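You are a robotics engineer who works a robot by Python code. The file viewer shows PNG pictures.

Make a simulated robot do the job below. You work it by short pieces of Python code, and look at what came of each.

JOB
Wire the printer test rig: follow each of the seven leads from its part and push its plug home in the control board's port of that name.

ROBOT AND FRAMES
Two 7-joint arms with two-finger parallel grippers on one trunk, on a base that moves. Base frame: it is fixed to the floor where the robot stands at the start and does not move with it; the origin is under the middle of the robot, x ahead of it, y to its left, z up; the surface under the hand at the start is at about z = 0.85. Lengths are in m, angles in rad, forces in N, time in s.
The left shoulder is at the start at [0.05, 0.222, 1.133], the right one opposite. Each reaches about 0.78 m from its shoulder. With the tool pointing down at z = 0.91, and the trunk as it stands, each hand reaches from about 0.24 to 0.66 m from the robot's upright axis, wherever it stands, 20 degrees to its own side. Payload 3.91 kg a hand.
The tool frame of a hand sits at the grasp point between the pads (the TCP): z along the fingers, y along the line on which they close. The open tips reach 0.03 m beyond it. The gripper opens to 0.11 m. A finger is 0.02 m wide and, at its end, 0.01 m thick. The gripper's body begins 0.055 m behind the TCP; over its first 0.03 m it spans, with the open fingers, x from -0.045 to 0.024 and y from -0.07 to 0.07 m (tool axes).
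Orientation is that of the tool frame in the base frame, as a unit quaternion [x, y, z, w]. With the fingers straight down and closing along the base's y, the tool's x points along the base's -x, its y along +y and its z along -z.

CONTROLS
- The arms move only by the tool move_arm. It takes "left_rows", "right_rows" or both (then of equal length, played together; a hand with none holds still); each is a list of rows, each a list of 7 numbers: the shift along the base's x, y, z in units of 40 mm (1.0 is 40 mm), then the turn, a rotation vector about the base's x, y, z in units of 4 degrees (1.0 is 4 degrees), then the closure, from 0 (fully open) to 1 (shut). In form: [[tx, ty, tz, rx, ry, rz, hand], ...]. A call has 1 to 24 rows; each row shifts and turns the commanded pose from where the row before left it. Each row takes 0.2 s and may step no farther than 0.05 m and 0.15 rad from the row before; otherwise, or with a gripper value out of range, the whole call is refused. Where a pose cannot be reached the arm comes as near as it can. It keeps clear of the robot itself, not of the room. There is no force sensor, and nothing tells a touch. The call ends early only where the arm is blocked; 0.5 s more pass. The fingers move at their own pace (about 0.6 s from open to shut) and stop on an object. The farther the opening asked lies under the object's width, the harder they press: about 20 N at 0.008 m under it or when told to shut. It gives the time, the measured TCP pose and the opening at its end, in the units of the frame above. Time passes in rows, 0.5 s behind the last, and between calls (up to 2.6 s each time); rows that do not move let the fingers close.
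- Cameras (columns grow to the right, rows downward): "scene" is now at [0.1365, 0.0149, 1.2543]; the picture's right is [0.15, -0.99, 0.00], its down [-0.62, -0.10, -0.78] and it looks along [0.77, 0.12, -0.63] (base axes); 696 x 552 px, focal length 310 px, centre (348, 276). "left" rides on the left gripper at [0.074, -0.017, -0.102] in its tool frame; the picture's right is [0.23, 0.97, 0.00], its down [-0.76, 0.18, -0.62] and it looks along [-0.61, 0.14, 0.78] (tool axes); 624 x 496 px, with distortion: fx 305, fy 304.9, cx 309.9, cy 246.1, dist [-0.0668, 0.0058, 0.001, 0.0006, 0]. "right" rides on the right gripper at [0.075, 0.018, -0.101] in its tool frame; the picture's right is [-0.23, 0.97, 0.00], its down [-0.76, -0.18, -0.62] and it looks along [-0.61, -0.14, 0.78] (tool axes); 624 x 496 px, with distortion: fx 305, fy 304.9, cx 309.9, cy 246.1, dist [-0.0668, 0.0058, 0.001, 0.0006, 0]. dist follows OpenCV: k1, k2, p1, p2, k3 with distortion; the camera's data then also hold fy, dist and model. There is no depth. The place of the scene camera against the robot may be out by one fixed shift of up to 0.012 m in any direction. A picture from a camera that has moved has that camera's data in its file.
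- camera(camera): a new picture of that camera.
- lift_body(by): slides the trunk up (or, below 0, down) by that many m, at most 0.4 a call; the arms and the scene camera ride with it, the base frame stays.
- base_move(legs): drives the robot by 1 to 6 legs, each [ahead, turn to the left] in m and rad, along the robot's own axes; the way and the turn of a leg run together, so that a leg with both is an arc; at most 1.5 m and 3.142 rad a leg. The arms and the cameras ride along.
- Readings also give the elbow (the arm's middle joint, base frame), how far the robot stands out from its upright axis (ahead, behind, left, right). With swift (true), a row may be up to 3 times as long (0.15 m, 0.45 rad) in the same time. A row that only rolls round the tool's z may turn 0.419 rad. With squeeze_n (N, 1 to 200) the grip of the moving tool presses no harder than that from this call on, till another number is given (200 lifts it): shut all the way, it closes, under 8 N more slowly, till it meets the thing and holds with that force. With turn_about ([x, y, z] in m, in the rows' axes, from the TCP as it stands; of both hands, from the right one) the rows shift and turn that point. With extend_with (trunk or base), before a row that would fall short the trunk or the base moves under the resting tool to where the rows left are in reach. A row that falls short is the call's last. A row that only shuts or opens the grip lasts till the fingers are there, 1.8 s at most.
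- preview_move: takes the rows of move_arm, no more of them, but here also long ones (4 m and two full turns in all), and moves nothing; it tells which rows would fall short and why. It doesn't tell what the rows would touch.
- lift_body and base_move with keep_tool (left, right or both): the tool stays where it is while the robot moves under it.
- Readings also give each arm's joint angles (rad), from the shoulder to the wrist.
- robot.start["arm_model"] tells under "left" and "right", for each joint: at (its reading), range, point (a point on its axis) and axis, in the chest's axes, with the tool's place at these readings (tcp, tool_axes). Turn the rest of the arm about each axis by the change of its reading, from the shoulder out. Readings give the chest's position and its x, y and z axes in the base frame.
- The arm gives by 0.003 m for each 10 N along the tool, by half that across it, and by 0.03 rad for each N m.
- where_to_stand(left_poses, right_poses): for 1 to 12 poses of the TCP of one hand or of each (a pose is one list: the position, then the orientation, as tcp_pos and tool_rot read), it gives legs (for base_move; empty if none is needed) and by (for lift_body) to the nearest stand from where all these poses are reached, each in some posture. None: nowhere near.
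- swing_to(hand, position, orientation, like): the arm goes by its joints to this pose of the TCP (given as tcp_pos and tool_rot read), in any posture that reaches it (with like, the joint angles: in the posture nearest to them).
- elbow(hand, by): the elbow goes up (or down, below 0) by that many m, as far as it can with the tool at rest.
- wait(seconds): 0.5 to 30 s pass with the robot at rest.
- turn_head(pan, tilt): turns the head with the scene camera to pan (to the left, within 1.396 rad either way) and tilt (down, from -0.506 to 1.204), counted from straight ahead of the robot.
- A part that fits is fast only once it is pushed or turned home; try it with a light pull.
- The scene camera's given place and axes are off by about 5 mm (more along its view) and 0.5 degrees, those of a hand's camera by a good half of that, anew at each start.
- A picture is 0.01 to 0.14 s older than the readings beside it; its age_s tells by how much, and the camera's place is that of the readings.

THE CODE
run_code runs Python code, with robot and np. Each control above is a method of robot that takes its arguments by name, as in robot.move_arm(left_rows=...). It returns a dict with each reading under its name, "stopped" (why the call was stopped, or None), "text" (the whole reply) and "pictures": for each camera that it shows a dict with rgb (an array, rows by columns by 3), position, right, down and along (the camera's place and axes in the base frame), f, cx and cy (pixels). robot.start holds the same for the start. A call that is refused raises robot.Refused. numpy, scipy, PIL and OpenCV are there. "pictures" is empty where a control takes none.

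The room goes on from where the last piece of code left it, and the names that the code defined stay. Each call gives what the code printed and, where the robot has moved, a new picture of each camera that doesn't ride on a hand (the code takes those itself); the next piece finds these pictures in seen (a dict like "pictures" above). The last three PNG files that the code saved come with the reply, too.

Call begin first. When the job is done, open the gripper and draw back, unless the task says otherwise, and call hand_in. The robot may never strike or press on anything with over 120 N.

Request:
begin()

```text
The code runs in /workdir/runs/start0.
time_s: 0.0
left_tcp_pos: [0.4896, 0.2301, 1.1197]
left_tool_rot: [-0.001, 1.0, 0.0, 0.0]
left_width: 0.1102
left_joint angles: [1.892, 0.698, -1.473, 1.395, -1.372, 1.908, -2.396]
left_elbow: [0.2768, 0.3969, 1.2105]
right_tcp_pos: [0.365, -0.173, 1.1371]
right_tool_rot: [0.0, 1.0, 0.0, 0.0]
right_width: 0.11
right_joint angles: [1.82, 0.757, -1.196, 1.904, -1.19, 2.011, -1.873]
right_elbow: [0.2695, -0.414, 1.1964]
trunk travel left (down, up): [-0.375, 0.107]
robot x, y, heading: [-0.0028, 0.0004, -0.002]
stands out: [0.538, 0.293, 0.463, 0.481]
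chest position: [0.0001, 0.0005, 1.1329]
chest axes: [[1.0, 0.0, 0.0], [0.0, 1.0, 0.0], [0.0, 0.0, 1.0]]
head pan, tilt: [0.154, 0.682]
at 0 s; pictures: scene
```

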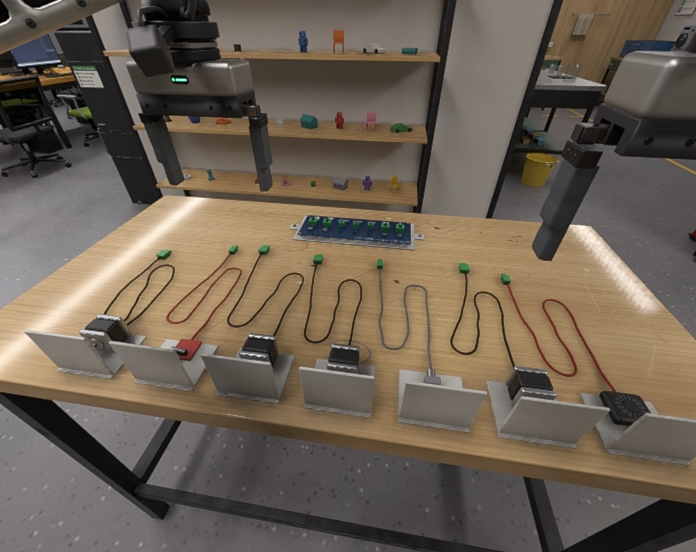

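```python
import cv2, json
from PIL import Image
print(robot.start.keys())
for k,v in robot.start.items():
    if k not in('pictures',): print(k, v)
def save(p,name,scale=1,crop=None):
    im=p['rgb']
    if crop: im=im[crop[1]:crop[3],crop[0]:crop[2]]
    im=cv2.resize(im,None,fx=scale,fy=scale,interpolation=cv2.INTER_CUBIC)
    Image.fromarray(im).save(name)
s=robot.camera(camera='scene')
print(s.keys())
p=s['pictures']['scene']; print({k:v for k,v in p.items() if k!='rgb'})
save(p,'s.png',2)
l=robot.camera(camera='left')['pictures']['left'];print({k:v for k,v in l.items() if k!='rgb'})
r=robot.camera(camera='right')['pictures']['right']
save(l,'l.png',2);save(r,'r.png',2)
```

```text
dict_keys(['stopped', 'text', 'time_s', 'left_tcp_pos', 'left_tool_rot', 'left_width', 'left_joint angles', 'left_elbow', 'right_tcp_pos', 'right_tool_rot', 'right_width', 'right_joint angles', 'right_elbow', 'trunk travel left (down, up)', 'robot x, y, heading', 'stands out', 'chest position', 'chest axes', 'head pan, tilt', 'pictures', 'arm_model'])
stopped None
text time_s: 0.0
left_tcp_pos: [0.4896, 0.2301, 1.1197]
left_tool_rot: [-0.001, 1.0, 0.0, 0.0]
left_width: 0.1102
left_joint angles: [1.892, 0.698, -1.473, 1.395, -1.372, 1.908, -2.396]
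left_elbow: [0.2768, 0.3969, 1.2105]
right_tcp_pos: [0.365, -0.173, 1.1371]
right_tool_rot: [0.0, 1.0, 0.0, 0.0]
right_width: 0.11
right_joint angles: [1.82, 0.757, -1.196, 1.904, -1.19, 2.011, -1.873]
right_elbow: [0.2695, -0.414, 1.1964]
trunk travel left (down, up): [-0.375, 0.107]
robot x, y, heading: [-0.0028, 0.0004, -0.002]
stands out: [0.538, 0.293, 0.463, 0.481]
chest position: [0.0001, 0.0005, 1.1329]
chest axes: [[1.0, 0.0, 0.0], [0.0, 1.0, 0.0], [0.0, 0.0, 1.0]]
head pan, tilt: [0.154, 0.682]
time_s 0.0
left_tcp_pos [0.4896, 0.2301, 1.1197]
left_tool_rot [-0.001, 1.0, 0.0, 0.0]
left_width 0.1102
left_joint angles [1.892, 0.698, -1.473, 1.395, -1.372, 1.908, -2.396]
left_elbow [0.2768, 0.3969, 1.2105]
right_tcp_pos [0.365, -0.173, 1.1371]
right_tool_rot [0.0, 1.0, 0.0, 0.0]
right_width 0.11
right_joint angles [1.82, 0.757, -1.196, 1.904, -1.19, 2.011, -1.873]
right_elbow [0.2695, -0.414, 1.1964]
trunk travel left (down, up) [-0.375, 0.107]
robot x, y, heading [-0.0028, 0.0004, -0.002]
stands out [0.538, 0.293, 0.463, 0.481]
chest position [0.0001, 0.0005, 1.1329]
chest axes [[1.0, 0.0, 0.0], [0.0, 1.0, 0.0], [0.0, 0.0, 1.0]]
head pan, tilt [0.154, 0.682]
arm_model {'left': {'at': [1.89141, 0.69761, -1.47393, 1.39504, -1.37131, 1.90782, -2.39599], 'range': [[-1.15192, 2.96706], [-0.40143, 2.56563], [-2.56563, 2.56563], [0.03491, 2.51327], [-2.86234, 2.86234], [-2.00713, 2.00713], [-3.00197, 3.00197]], 'point': [[0.05, 0.1578, 0.0], [0.05, 0.2222, 0.0], [0.1149, 0.2796, 0.0216], [0.278, 0.3982, 0.0777], [0.3543, 0.3546, 0.112], [0.4903, 0.2296, 0.1768], [0.4903, 0.2295, 0.1218]], 'axis': [[0.0, -1.0, 0.0], [-0.3151, 0.0, 0.9491], [-0.7273, -0.6424, -0.2415], [0.3726, -0.0742, -0.925], [-0.6946, 0.6387, -0.3311], [0.677, 0.736, -0.0005], [0.0001, 0.0007, 1.0]], 'slides':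 [False, False, False, False, False, False, False], 'tcp': [0.4903, 0.2294, -0.0132], 'tool_axes': [[-1.0, -0.002, 0.0001], [-0.002, 1.0, -0.0007], [-0.0001, -0.0007, -1.0]]}, 'right': {'at': [1.81951, 0.7566, -1.19538, 1.90363, -1.18979, 2.00992, -1.87326], 'range': [[-1.15192, 2.96706], [-0.40143, 2.56563], [-2.56563, 2.56563], [0.03491, 2.51327], [-2.86234, 2.86234], [-2.00713, 2.00713], [-3.00197, 3.00197]], 'point': [[0.05, -0.1578, 0.0], [0.05, -0.2222, 0.0], [0.1129, -0.2835, 0.016], [0.2703, -0.413, 0.0635], [0.3119, -0.342, 0.1095], [0.3647, -0.1728, 0.1929], [0.3647, -0.1728, 0.1379]], 'axis': [[0.0, -1.0, 0.0], [0.2462, 0.0, -0.9692], [0.7047, -0.6865, 0.179], [-0.473, -0.2666, 0.8397], [0.2694, 0.8637, 0.426], [-0.9546, 0.2979, -0.0002], [0.0005, 0.0008, -1.0]], 'slides': [False, False, False, False, False, False, False], 'tcp': [0.3648, -0.1727, 0.0029], 'tool_axes': [[-1.0, 0.0001, -0.0005], [0.0001, 1.0, 0.0008], [0.0005, 0.0008, -1.0]]}}
dict_keys(['stopped', 'text', 'taken', 'pictures'])
{'position': array([0.1365, 0.0149, 1.2543]), 'right': array([ 0.153 , -0.9882,  0.    ]), 'down': array([-0.6232, -0.0965, -0.7761]), 'along': array([ 0.7669,  0.1188, -0.6307]), 'f': 310.1, 'cx': 348.0, 'cy': 276.0, 'age_s': 0.118}
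{'position': array([0.4181, 0.2121, 1.2212]), 'right': array([-0.2303,  0.9731, -0.0014]), 'down': array([0.7608, 0.1808, 0.6233]), 'along': array([ 0.6068,  0.1425, -0.782 ]), 'f': 305.0, 'cx': 309.9, 'cy': 246.1, 'fy': 304.9, 'dist': array([-0.0668,  0.0058,  0.001 ,  0.0006,  0.    ]), 'model': 'radial', 'age_s': 0.121}
at 0 s; pictures: s.png, l.png, r.png
```

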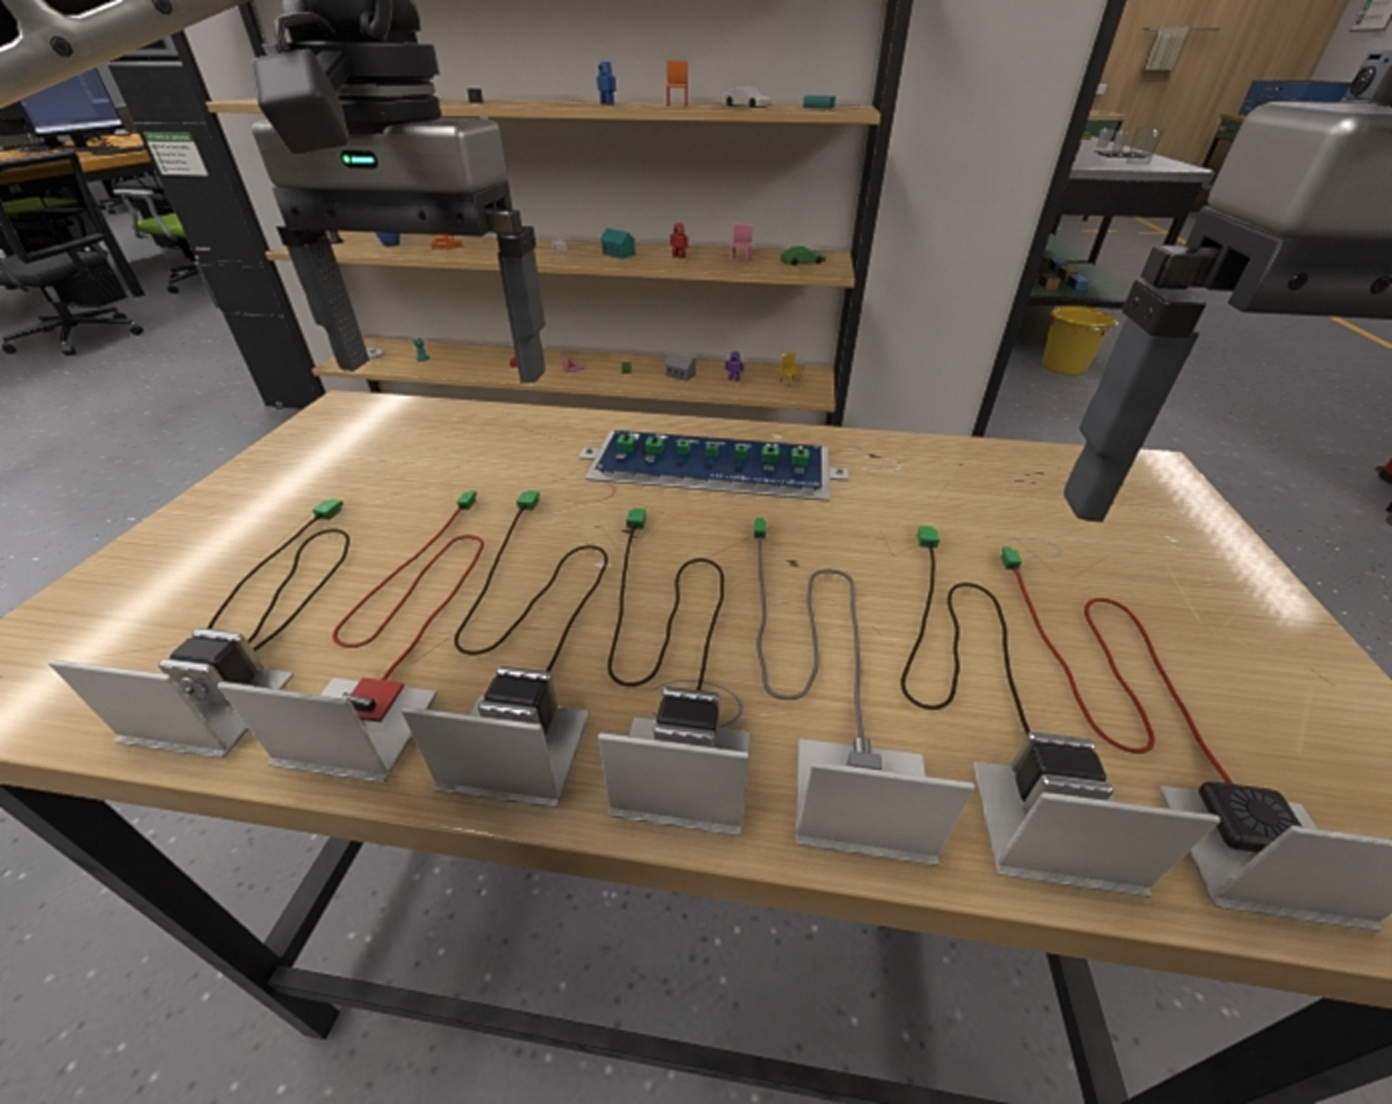

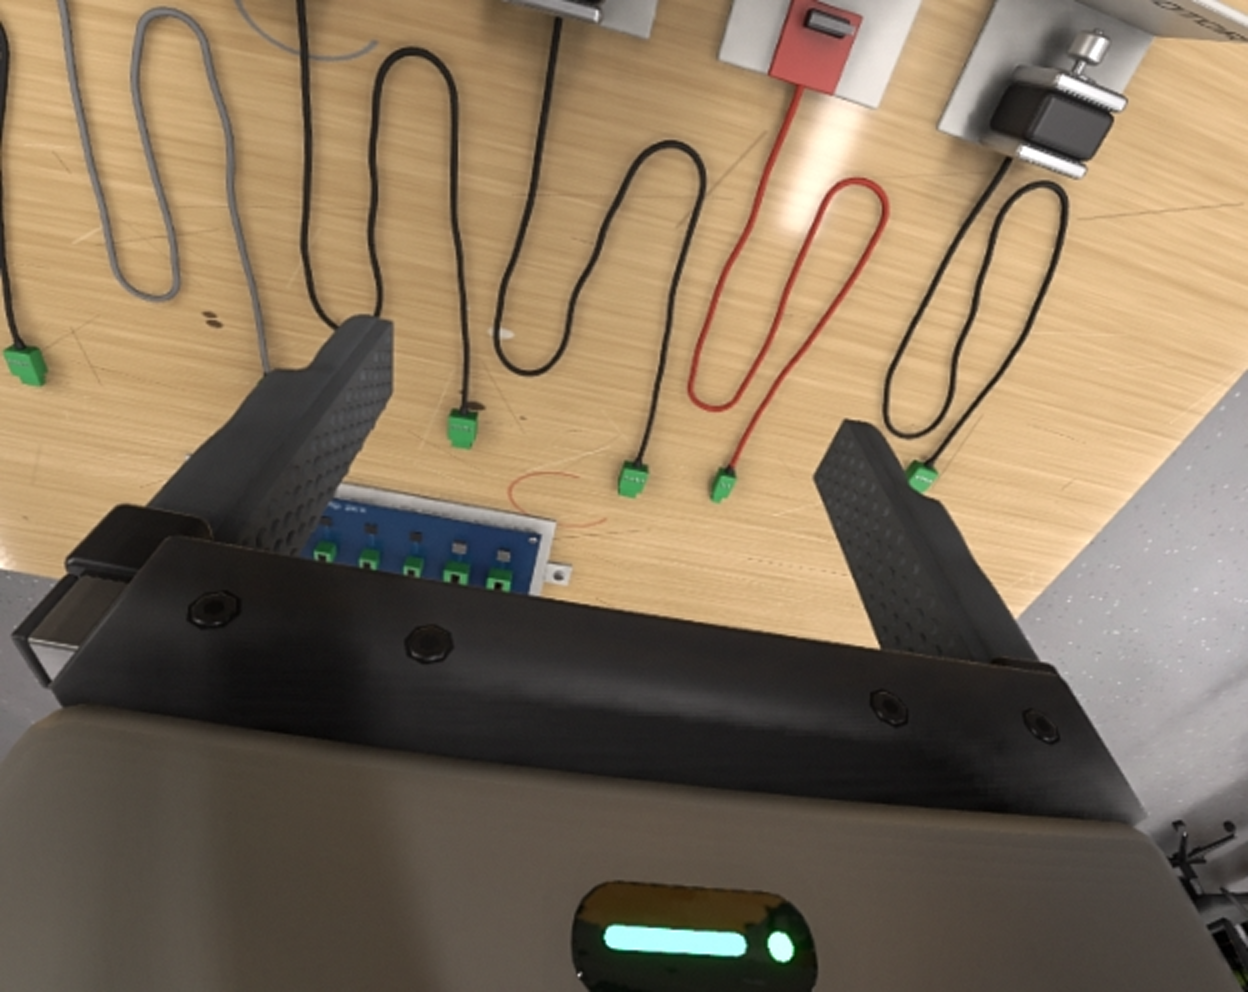

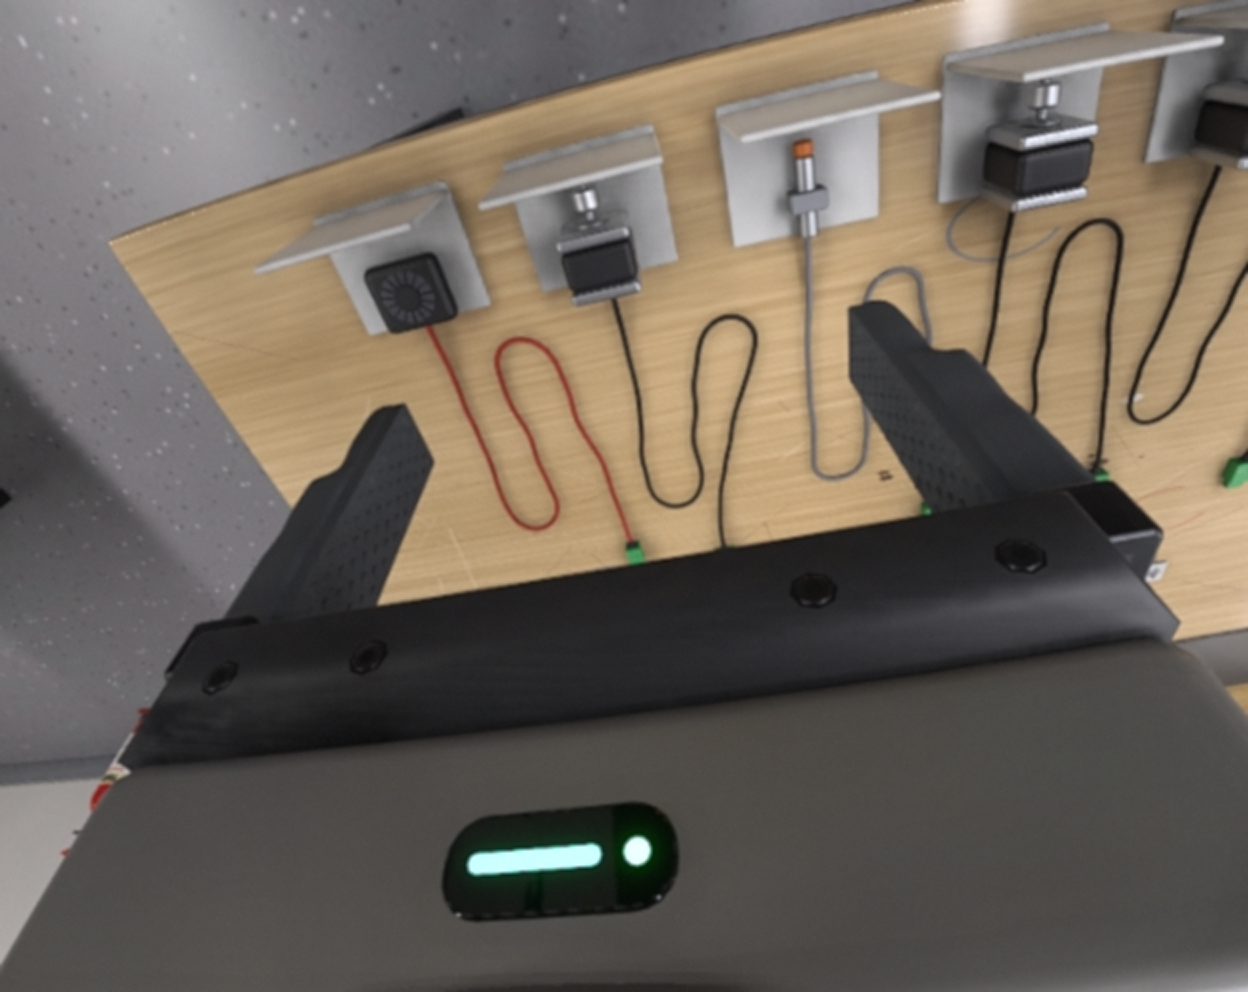

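```python
import time
from scipy.spatial.transform import Rotation as Rot
def KD(p):
    K=np.array([[p['f'],0,p['cx']],[0,p.get('fy',p['f']),p['cy']],[0,0,1.]])
    D=np.array(p.get('dist',np.zeros(5)),float)
    return K,D
def camR(p):
    R=np.array([p['right'],p['down'],p['along']],float).T
    U,_,Vt=np.linalg.svd(R); return U@Vt
def ray(p,u,v):
    K,D=KD(p)
    n=cv2.undistortPointsIter(np.array([[[u,v]]],float),K,D,None,None,(3,50,1e-9))[0,0]
    d=camR(p)@np.array([n[0],n[1],1.]); return np.array(p['position'],float),d/np.linalg.norm(d)
def onz(p,u,v,z):
    o,d=ray(p,u,v); return o+d*(z-o[2])/d[2]
def proj(p,X):
    K,D=KD(p); X=np.atleast_2d(X).astype(float)
    Xc=(X-np.array(p['position']))@camR(p)
    return cv2.projectPoints(Xc,np.zeros(3),np.zeros(3),K,D)[0][:,0]
def tri(obs):
    A=np.zeros((3,3));b=np.zeros(3)
    for p,u,v in obs:
        o,d=ray(p,u,v);M=np.eye(3)-np.outer(d,d);A+=M;b+=M@o
    X=np.linalg.solve(A,b)
    return X,[np.round(proj(p,X)[0]-[u,v],1) for p,u,v in obs]
np.set_printoptions(precision=4,suppress=True,linewidth=150)
S0=p;L0=l;R0=r
print(tri([(S0,636/2,518/2),(L0,462/2,428/2)]))
print(tri([(S0,528/2,499/2),(L0,633/2,478/2)]))
print(tri([(S0,928/2,536/2),(L0,25/2,364/2)]))
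for n,(u,v) in dict(p1=(327,509),p2=(467,499),p3=(528,499),p4=(636,518),p5=(760,527),p6=(928,536),p7=(1011,557),port1=(626,442),port7=(800,457),edgeL=(0,762),edgeR=(1390,980),far1=(327,392),far2=(1178,452),card4=(680,828)).items():
    print(n,onz(S0,u/2,v/2,0.855))
save(S0,'s.png',6,(280,200,440,260))
```

```text
(array([0.6629, 0.1595, 0.8632]), [array([ 1.1, -0.9]), array([ 1.8, -1.3])])
(array([0.677 , 0.2856, 0.8648]), [array([ 1.2, -0.7]), array([ 1.9, -1. ])])
(array([ 0.6811, -0.1466,  0.8601]), [array([ 0.4, -0.6]), array([ 0.9, -0.7])])
p1 [0.6343 0.5087 0.855 ]
p2 [0.6768 0.363  0.855 ]
p3 [0.6875 0.2942 0.855 ]
p4 [0.6704 0.164  0.855 ]
p5 [0.6747 0.0287 0.855 ]
p6 [ 0.6859 -0.1475  0.855 ]
p7 [ 0.6629 -0.2258  0.855 ]
port1 [0.8332 0.2153 0.855 ]
port7 [ 0.8294 -0.0102  0.855 ]
edgeL [0.3082 0.549  0.855 ]
edgeR [ 0.3105 -0.3458  0.855 ]
far1 [0.9126 0.6936 0.855 ]
far2 [ 0.9156 -0.4856  0.855 ]
card4 [0.3352 0.0564 0.855 ]
at 0 s; pictures: s.png
```

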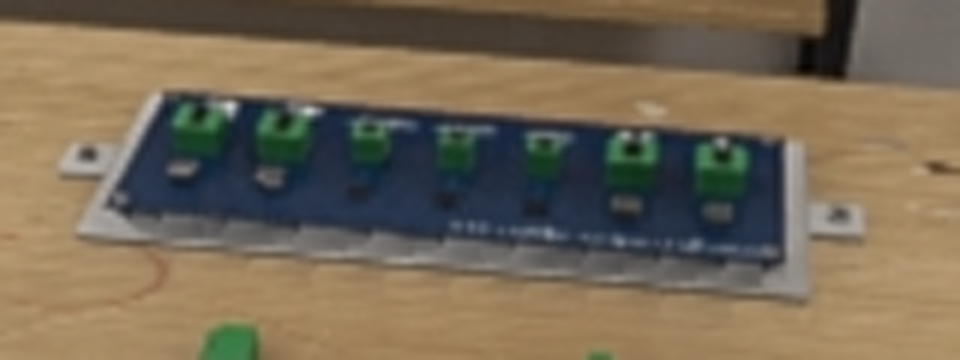

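```python
views=[]
for i,(pan,tilt) in enumerate([(1.2,0.6),(-1.2,0.6),(0,0.3)]):
    o=robot.turn_head(pan=pan,tilt=tilt)
    p=robot.camera(camera='scene')['pictures']['scene']; views.append(p)
    save(p,f'v{i}.png',1.6)
```

```text
at 6 s; pictures: scene, v0.png, v1.png, v2.png
```

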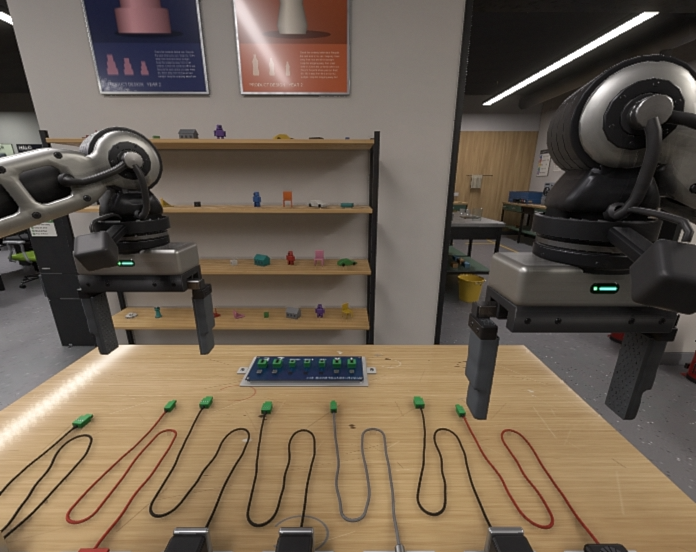

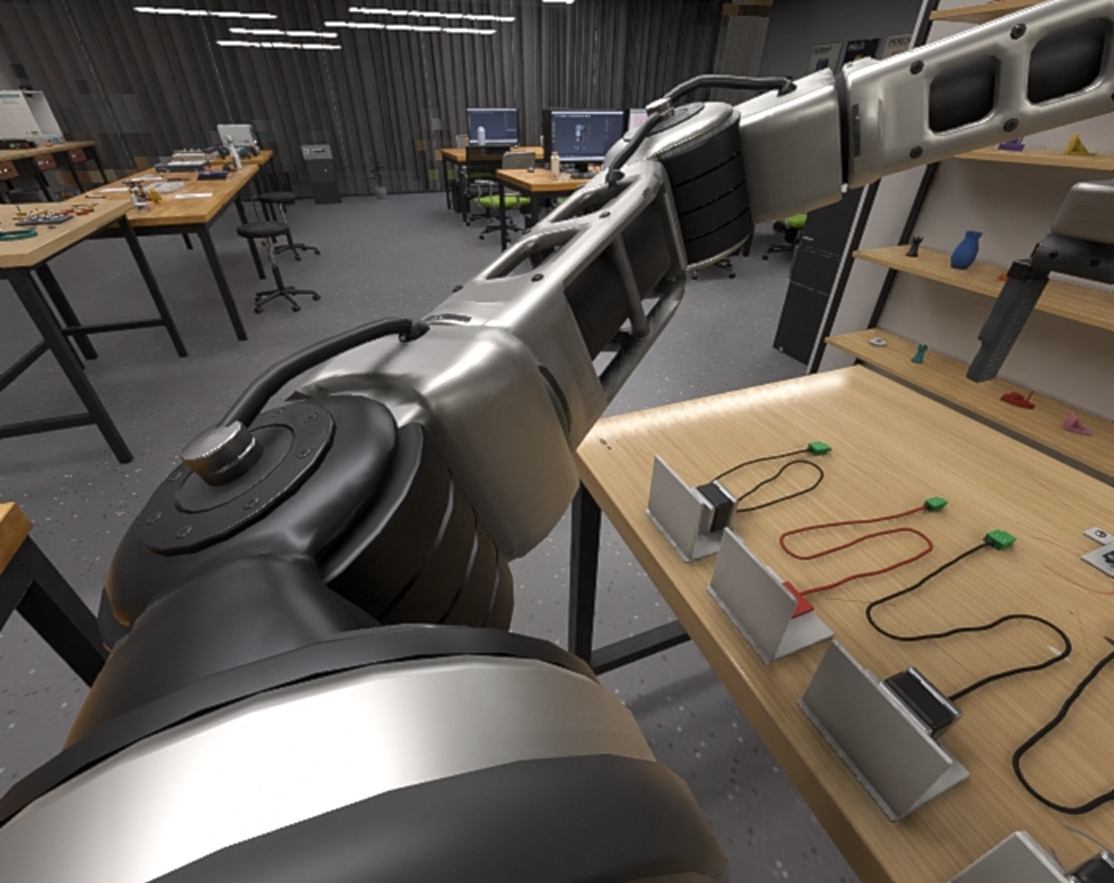

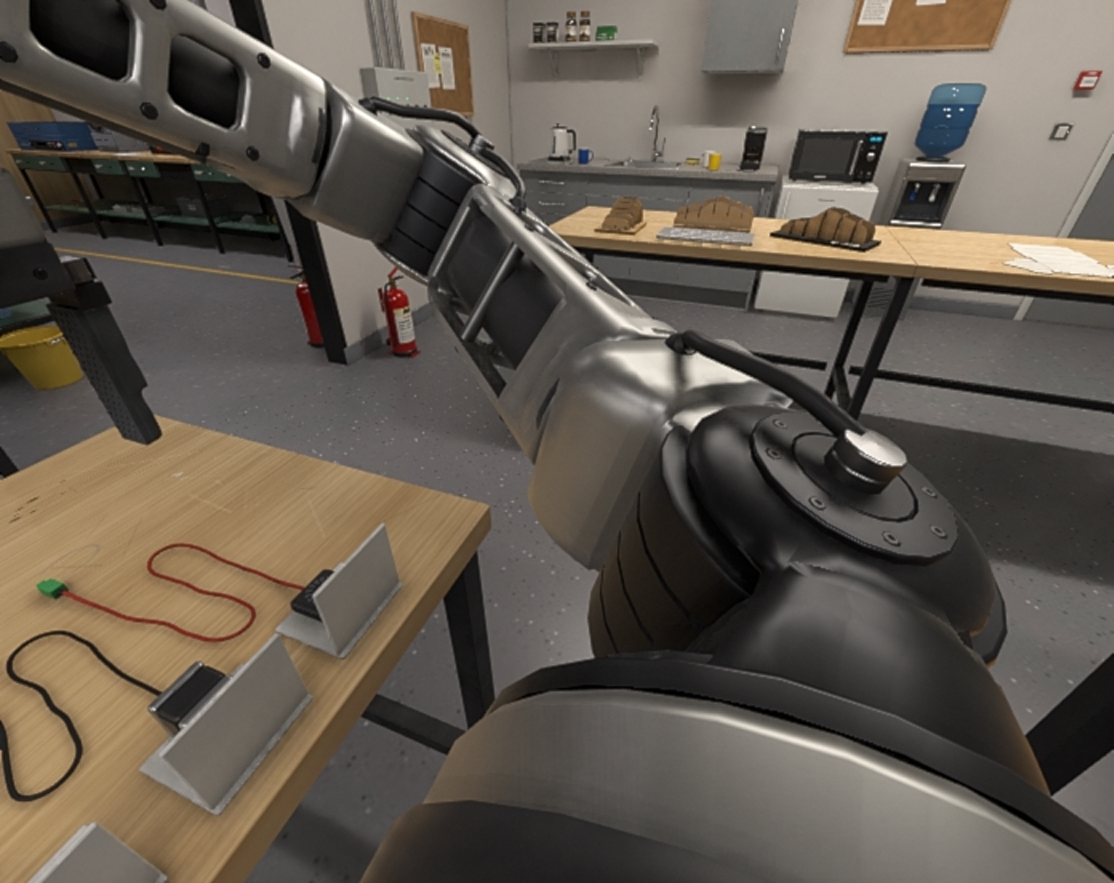

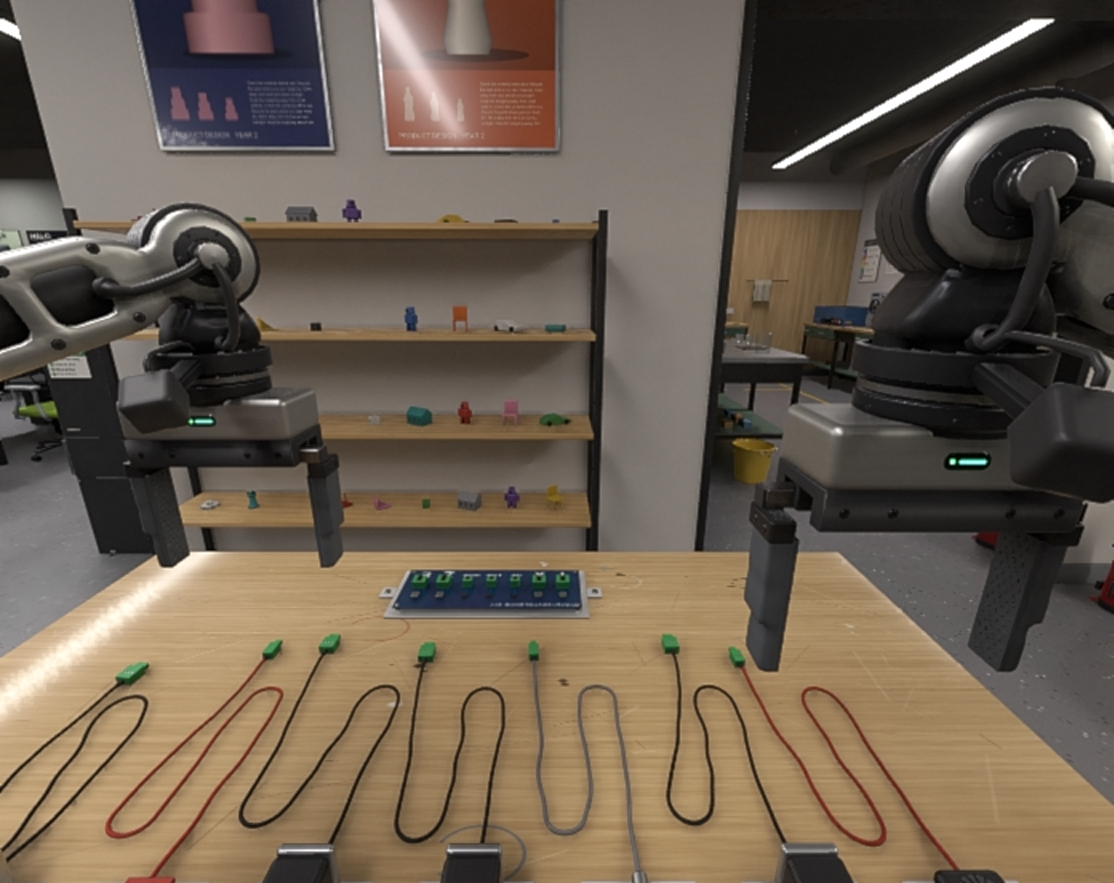

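```python
v0,v1,v2=views
f=lambda p,u,v,z:onz(p,u/1.6,v/1.6,z)
print('wall corner foot',f(v0,815,367,0),'cab foot',f(v0,775,347,0))
print('left tables legs',f(v0,125,460,0),f(v0,182,355,0),f(v0,242,338,0),'near table corner',f(v0,28,515,0.85))
print('table corners',f(v0,857,367,.85),f(v0,578,422,.85),f(v1,162,418,.85),f(v1,490,506,.85))
print('right post',f(v1,340,363,0),'exting',f(v1,402,355,0))
print('right table corner',f(v1,552,228,.85),f(v1,915,265,.85),f(v1,853,415,0))
print('cab',f(v2,100,552,0),'bucket',f(v2,752,482,0))
for z in (0.2,0.3,0.4,0.5): print(z,'shelf low front', f(v2,590,522,z), f(v0,826,338,z))
print(tri([(v2,590/1.6,522/1.6),(S0,833/2,403/2)]))
```

```text
wall corner foot [2.4015 1.975  0.    ] cab foot [2.384  2.2835 0.    ]
left tables legs [-1.0232  2.3449  0.    ] [-1.0277  3.4838  0.    ] [-0.7233  3.6442  0.    ] near table corner [-0.3577  0.7392  0.85  ]
table corners [0.9096 0.68   0.85  ] [0.3445 0.692  0.85  ] [ 0.8989 -0.4922  0.85  ] [ 0.3197 -0.4945  0.85  ]
right post [ 2.2175 -2.1136  0.    ] exting [ 1.9458 -2.3378  0.    ]
right table corner [ 0.8496 -2.0417  0.85  ] [-0.3839 -1.9418  0.85  ] [-0.5254 -2.548   0.    ]
cab [2.4071 2.3443 0.    ] bucket [ 3.3704 -1.3573  0.    ]
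0.2 shelf low front [ 2.3486 -0.1597  0.2   ] [2.3603 1.932  0.2   ]
0.3 shelf low front [ 2.1475 -0.1451  0.3   ] [2.1454 1.759  0.3   ]
0.4 shelf low front [ 1.9464 -0.1305  0.4   ] [1.9304 1.586  0.4   ]
0.5 shelf low front [ 1.7452 -0.1159  0.5   ] [1.7154 1.413  0.5   ]
(array([ 1.6877, -0.1107,  0.5289]), [array([-0.2, -0.1]), array([0.2, 0.1])])
at 6 s; pictures: none, as the robot has not moved
```

```python
views2=[]
for i,(pan,tilt) in enumerate([(0,1.2),(-1.39,1.2),(1.39,1.2)]):
    o=robot.turn_head(pan=pan,tilt=tilt)
    p=robot.camera(camera='scene')['pictures']['scene']; views2.append(p)
    save(p,f'v{i}.png',1.4)
```

```text
at 12 s; pictures: scene, v0.png, v1.png, v2.png
```

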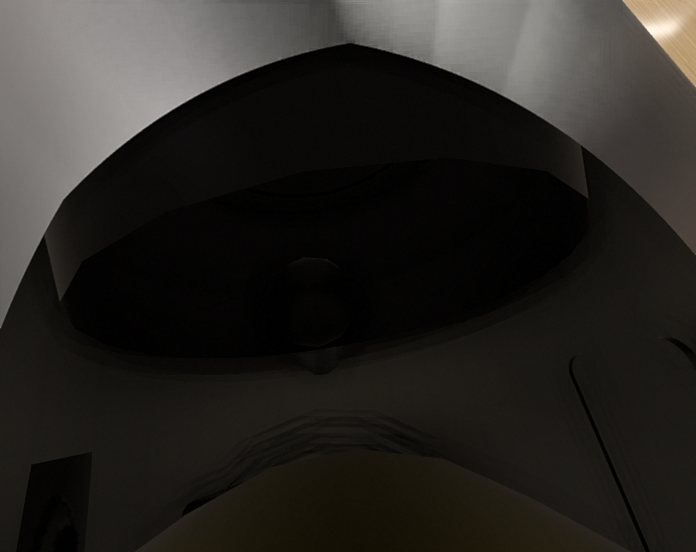

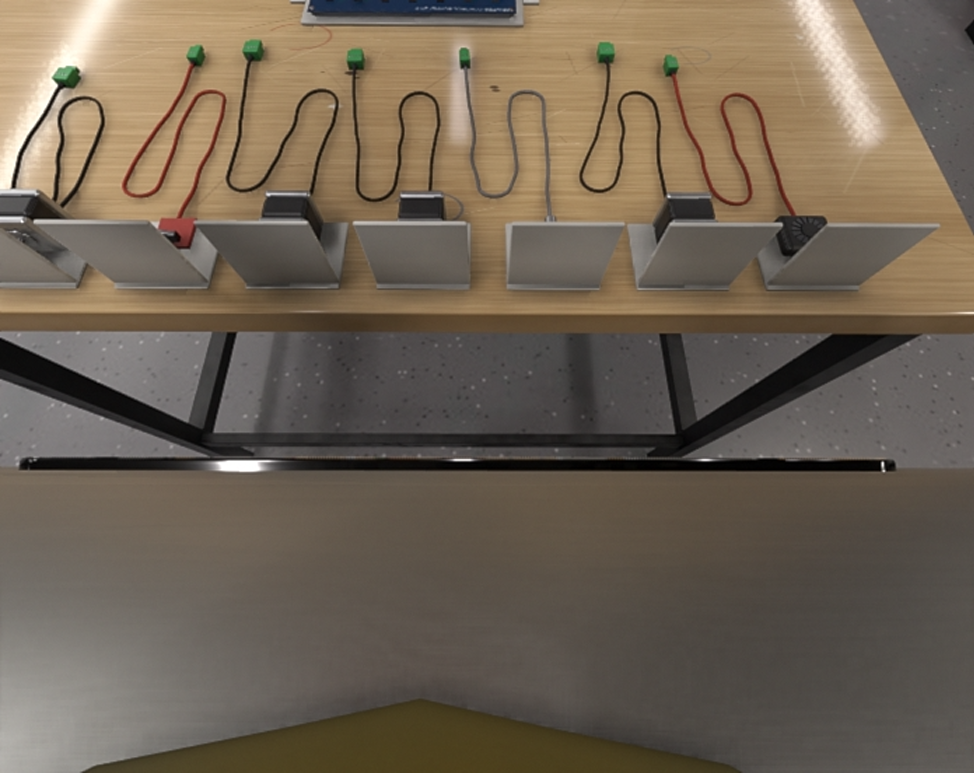

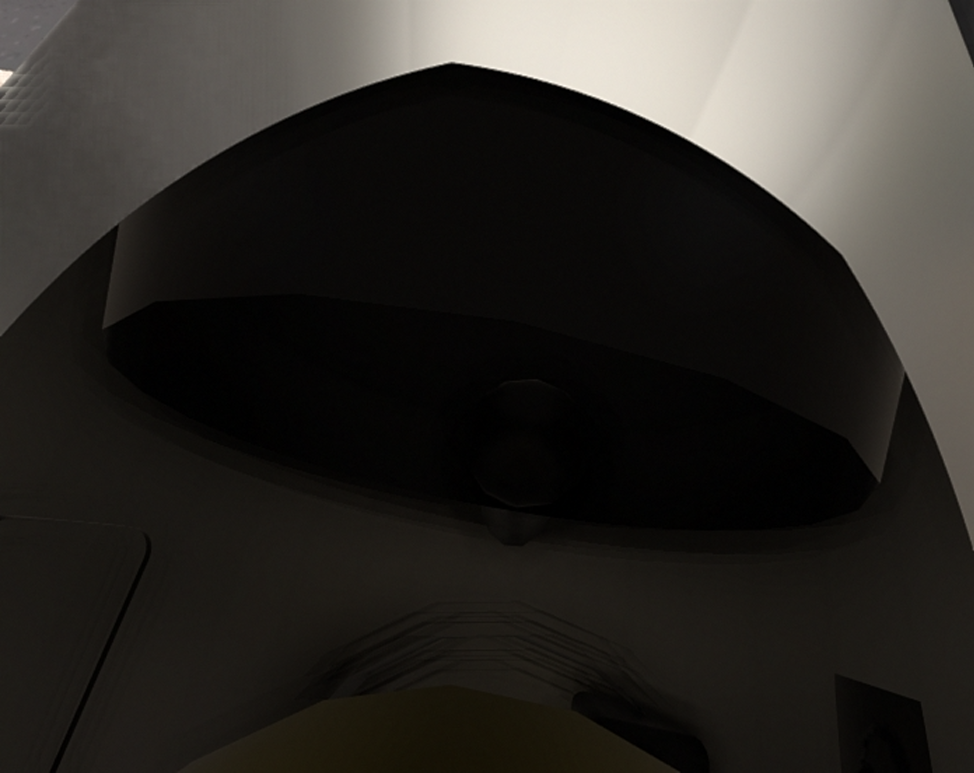

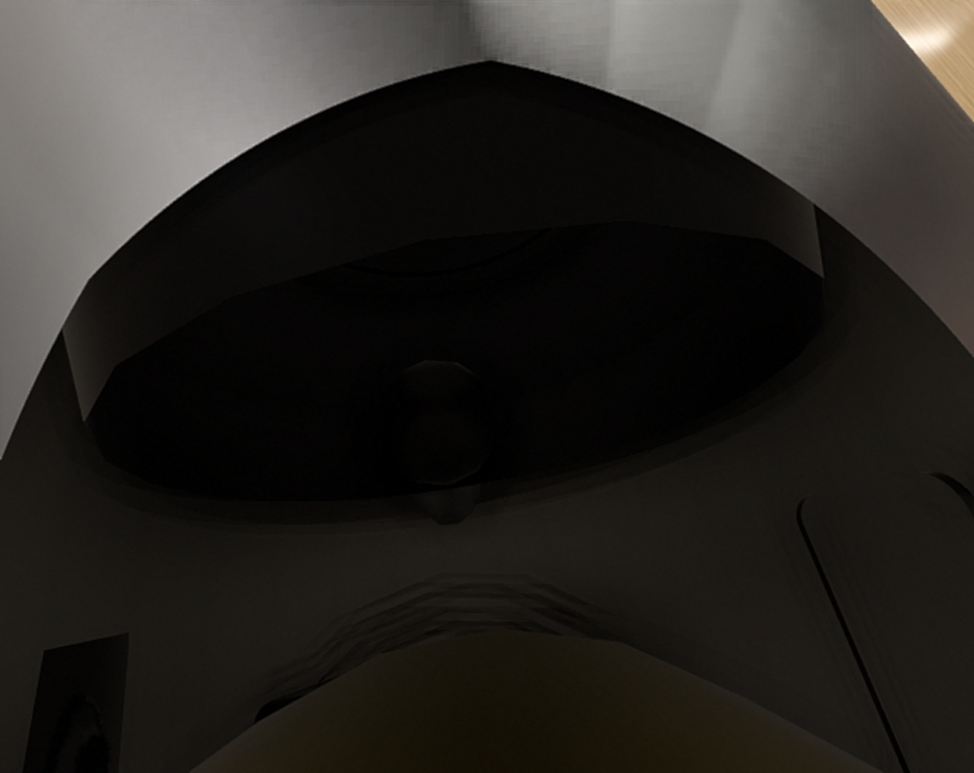

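```python
ST={'o':None}
GRIP={'left':0.0,'right':0.0}
def upd(o):
    if 'left_tcp_pos' in o: ST['o']=o
    if o.get('stopped'): print('STOPPED:',o['stopped'])
    return o
upd(robot.turn_head(pan=0,tilt=0.7))
def pose(h):
    o=ST['o']; return np.array(o[h+'_tcp_pos'],float),Rot.from_quat(o[h+'_tool_rot'])
def mkrows(p0,R0,p1,R1,g,step=0.025,astep=0.1,nmin=1):
    d=np.array(p1)-p0; rv=(R1*R0.inv()).as_rotvec()
    n=max(nmin,int(np.ceil(np.linalg.norm(d)/step)),int(np.ceil(np.linalg.norm(rv)/astep)))
    return [list(map(float,list(d/n/0.04)+list(np.degrees(rv)/n/4)+[g]))]*n
def send(h,rows,**kw):
    o=None
    for i in range(0,len(rows),24):
        o=upd(robot.move_arm(**{h+'_rows':rows[i:i+24]},**kw))
        if o['stopped']: break
    return o
def goto(h,p1=None,R1=None,g=None,step=0.025,astep=0.1,**kw):
    p0,R0=pose(h)
    if p1 is None:p1=p0
    if R1 is None:R1=R0
    if g is not None: GRIP[h]=g
    o=send(h,mkrows(p0,R0,p1,R1,GRIP[h],step,astep),**kw)
    p,R=pose(h)
    print(h,'at',p,'err mm',np.round((p-p1)*1000,1),'deg',np.round(np.degrees((R*R1.inv()).as_rotvec()),2),'w',o[h+'_width'])
    return o
def prev(h,p1,R1):
    p0,R0=pose(h)
    rows=mkrows(p0,R0,p1,R1,GRIP[h],0.1,0.3)
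    return robot.preview_move(**{h+'_rows':rows})['text']
def cam(c): return robot.camera(camera=c)['pictures'][c]
DOWN=Rot.from_quat([0,1,0,0])
def rx(a):return Rot.from_euler('x',a,degrees=True)
def ry(a):return Rot.from_euler('y',a,degrees=True)
def rz(a):return Rot.from_euler('z',a,degrees=True)
print(prev('right',[0.25,-0.42,1.08],ry(45)*DOWN))
print(prev('right',[0.25,-0.42,1.08],ry(30)*DOWN))
```

```text
right hand would fall short: row 3 (row 3: joint 3, 6 at its end (1 is at the shoulder); short by 0.079 m and 0.227 rad; another posture of the arm reaches the last pose; with extend_with the robot looks for a place from which the rows are in reach)
right hand would fall short: row 3 (row 3: joint 3, 6 at its end (1 is at the shoulder); short by 0.064 m and 0.122 rad; another posture of the arm reaches the last pose; with extend_with the robot looks for a place from which the rows are in reach)
at 14 s; pictures: scene
```

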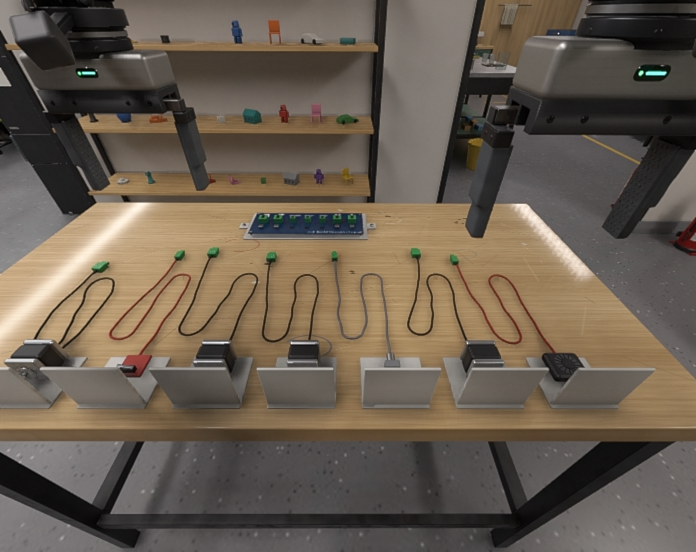

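```python
from scipy.optimize import least_squares
AM=robot.start['arm_model']
def fk(h,q,full=False):
    m=AM[h];R=np.eye(3);t=np.zeros(3);pts=[]
    for i in range(7):
        a=np.array(m['axis'][i]);a=a/np.linalg.norm(a);c=np.array(m['point'][i])
        pts.append(R@c+t)
        Ri=Rot.from_rotvec(a*(q[i]-m['at'][i])).as_matrix()
        t=R@(c-Ri@c)+t;R=R@Ri
    T=np.array(m['tool_axes']).T
    p=R@np.array(m['tcp'])+t
    Rr=Rot.from_matrix(R@T)
    return (p,Rr,np.array(pts)) if full else (p,Rr)
def chest():
    o=ST['o'];return np.array(o['chest position']),Rot.from_matrix(np.array(o['chest axes']).T)
def ik(h,p,R,q0=None,ch=None,w=0.002,margin=0.03):
    cp,cR=ch if ch is not None else chest()
    pl=cR.inv().apply(np.array(p)-cp);Rl=cR.inv()*R
    rg=np.array(AM[h]['range']);lo=rg[:,0]+margin;hi=rg[:,1]-margin
    if q0 is None:q0=np.array(ST['o'][h+'_joint angles'])
    q0=np.clip(q0,lo+1e-3,hi-1e-3)
    def res(q):
        a,b=fk(h,q);return np.r_[a-pl,0.2*(b*Rl.inv()).as_rotvec(),w*(q-q0)]
    s=least_squares(res,q0,bounds=(lo,hi))
    return s.x,np.linalg.norm(s.fun[:6])
for h in('left','right'):
    print(fk(h,np.zeros(7),True)[0],fk(h,np.zeros(7))[1].as_matrix().round(2));print(fk(h,np.zeros(7),True)[2])
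for P,R in [([0.3,-0.42,1.0],ry(30)*DOWN),([0.3,-0.45,1.05],ry(20)*DOWN),([0.25,-0.5,1.1],rz(90)*DOWN),([0.2,-0.55,1.1],rz(90)*DOWN),([0.15,-0.55,1.1],rz(100)*DOWN)]:
    print(ik('right',P,R),prev('right',P,R))
```

```text
[ 0.0501  0.2223 -0.7756] [[-1. -0.  0.]
 [-0.  1.  0.]
 [-0.  0. -1.]]
[[ 0.05    0.1578  0.    ]
 [ 0.05    0.2222  0.    ]
 [ 0.05    0.2223 -0.0893]
 [ 0.07    0.2222 -0.2977]
 [ 0.0501  0.2222 -0.3899]
 [ 0.0501  0.2222 -0.5856]
 [ 0.05    0.2222 -0.6406]]
[ 0.0502 -0.2223 -0.7756] [[-1.  0.  0.]
 [ 0.  1. -0.]
 [-0. -0. -1.]]
[[ 0.05   -0.1578  0.    ]
 [ 0.05   -0.2222  0.    ]
 [ 0.05   -0.2222 -0.0893]
 [ 0.07   -0.2222 -0.2976]
 [ 0.05   -0.2222 -0.3897]
 [ 0.0501 -0.2222 -0.5856]
 [ 0.0502 -0.2222 -0.6406]]
(array([ 2.3685,  1.3241, -2.3969,  1.7828, -1.2069,  1.9771, -2.732 ]), np.float64(0.00010609881014912052)) every row is in reach
(array([ 2.6761,  1.361 , -2.5356,  1.7538, -1.2533,  1.9771, -2.8132]), np.float64(0.018778377309543015)) right hand would fall short: row 3 (row 3: joint 3, 6 at its end (1 is at the shoulder); short by 0.025 m and 0.035 rad; another posture of the arm reaches the last pose; with extend_with the robot looks for a place from which the rows are in reach)
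(array([ 2.9371,  1.343 , -2.4743,  2.4833, -1.3054,  1.9771, -2.972 ]), np.float64(0.23366785814586002)) right hand would fall short: row 3, 4, 5, 6 (row 3: joint 6, 7 at its end (1 is at the shoulder); short by 0.013 m and 0.052 rad; another posture of the arm reaches the last pose; with extend_with the robot looks for a place from which the rows are in reach)
(array([ 0.2172,  1.8598,  0.1225,  2.4833, -1.3737,  1.9771, -2.972 ]), np.float64(0.26881868161909744)) right hand would fall short: row 3, 4, 5, 6 (row 3: joint 6, 7 at its end (1 is at the shoulder); short by 0.026 m and 0.105 rad; another posture of the arm reaches the last pose; with extend_with the robot looks for a place from which the rows are in reach)
(array([ 0.0907,  1.8971,  0.2499,  2.4833, -1.2251,  1.9771, -2.972 ]), np.float64(0.29996596040121193)) right hand would fall short: row 3, 4, 5, 6 (row 3: joint 6, 7 at its end (1 is at the shoulder); short by 0.036 m and 0.14 rad; another posture of the arm reaches the last pose; with extend_with the robot looks for a place from which the rows are in reach)
at 14 s; pictures: scene
```

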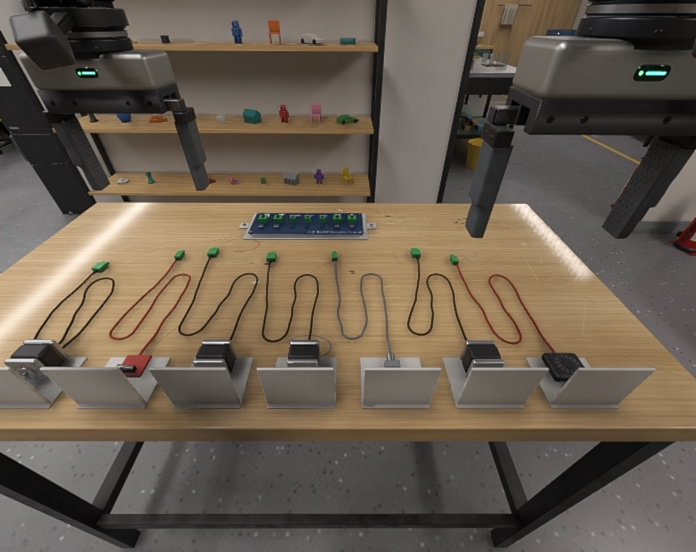

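```python
o=upd(robot.lift_body(by=0.08))
goto('right',[0.3,-0.42,1.08],ry(30)*DOWN)
p=cam('right');save(p,'r.png',1.6);PB=p
print(ST['o']['text'])
```

```text
right at [ 0.2999 -0.4214  1.0793] err mm [-0.1 -1.4 -0.7] deg [ 0.08  0.02 -0.14] w 0.11
time_s: 18.8
left_tcp_pos: [0.4903, 0.2299, 1.1999]
left_tool_rot: [-0.001, 1.0, 0.0, 0.0]
left_width: 0.1102
left_joint angles: [1.892, 0.698, -1.477, 1.396, -1.37, 1.906, -2.396]
left_elbow: [0.2769, 0.3975, 1.2884]
right_tcp_pos: [0.2999, -0.4214, 1.0793]
right_tool_rot: [0.001, 0.966, 0.001, -0.259]
right_width: 0.11
right_joint angles: [2.238, 1.353, -2.241, 1.782, -1.234, 2.014, -2.717]
right_elbow: [0.1211, -0.5102, 1.2532]
right joints allow a turn about the tool's z of: [5.76, -0.175]
trunk travel left (down, up): [-0.455, 0.027]
robot x, y, heading: [-0.0028, 0.0004, -0.002]
stands out: [0.538, 0.293, 0.463, 0.572]
chest position: [-0.0003, -0.0004, 1.2142]
chest axes: [[1.0, 0.0, 0.0003], [0.0, 1.0, 0.0], [-0.0003, 0.0, 1.0]]
head pan, tilt: [0.002, 0.7]
at 19 s; pictures: scene, r.png
```

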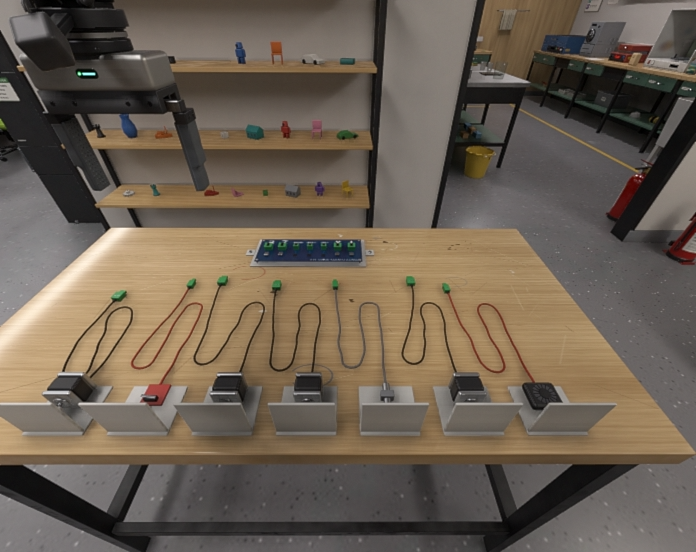

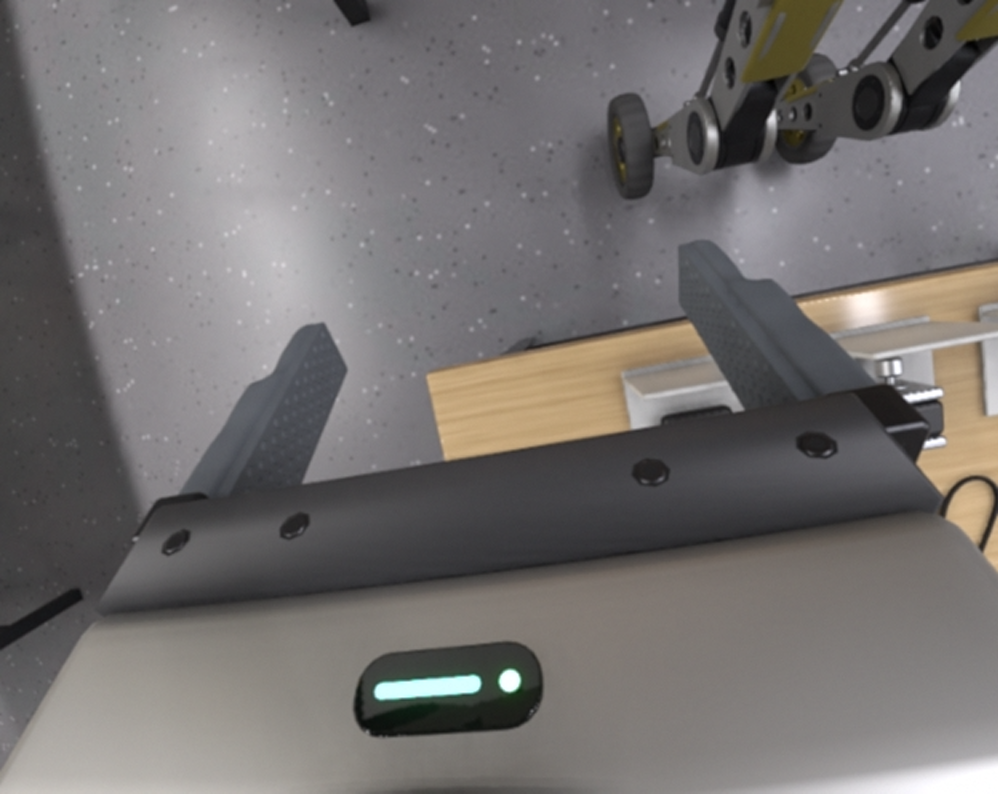

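```python
print('leg behind',onz(PB,358/1.6,22/1.6,0),'wheel',onz(PB,630/1.6,145/1.6,0.1),onz(PB,810/1.6,110/1.6,0.1))
goto('right',[0.38,-0.17,1.15],DOWN)
goto('left',[0.38,0.17,1.15],DOWN)
o=upd(robot.base_move(legs=[[0,-0.6]]))
print(o['text'])
upd(robot.turn_head(pan=-1.3,tilt=0.35))
p=cam('scene');save(p,'v0.png',1.5);VB=p
```

```text
leg behind [-0.5048 -0.725   0.    ] wheel [-0.0361 -0.1749  0.1   ] [-0.0294  0.1993  0.1   ]
right at [ 0.3815 -0.1685  1.1504] err mm [1.5 1.5 0.4] deg [-0.46  0.23  0.  ] w 0.11
left at [0.38   0.1694 1.1482] err mm [ 0.  -0.6 -1.8] deg [ 0.   -0.11  0.23] w 0.1102
time_s: 25.1
left_tcp_pos: [0.4084, -0.073, 1.15]
left_tool_rot: [0.295, 0.956, 0.0, 0.0]
left_width: 0.1102
left_joint angles: [1.962, 0.817, -1.6, 1.972, -1.222, 1.702, -1.965]
left_elbow: [0.4506, 0.207, 1.2962]
right_tcp_pos: [0.2208, -0.3539, 1.1512]
right_tool_rot: [0.294, 0.956, -0.001, -0.002]
right_width: 0.11
right_joint angles: [2.278, 0.754, -1.984, 1.96, -1.072, 1.491, -2.065]
right_elbow: [-0.0425, -0.4699, 1.3582]
trunk travel left (down, up): [-0.455, 0.028]
robot x, y, heading: [0.0025, -0.0016, -0.6]
stands out: [0.428, 0.293, 0.485, 0.48]
chest position: [-0.0001, -0.0001, 1.2118]
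chest axes: [[0.826, -0.5636, 0.0001], [0.5636, 0.826, -0.0003], [0.0001, 0.0003, 1.0]]
head pan, tilt: [0.002, 0.702]
at 27 s; pictures: scene, v0.png
```

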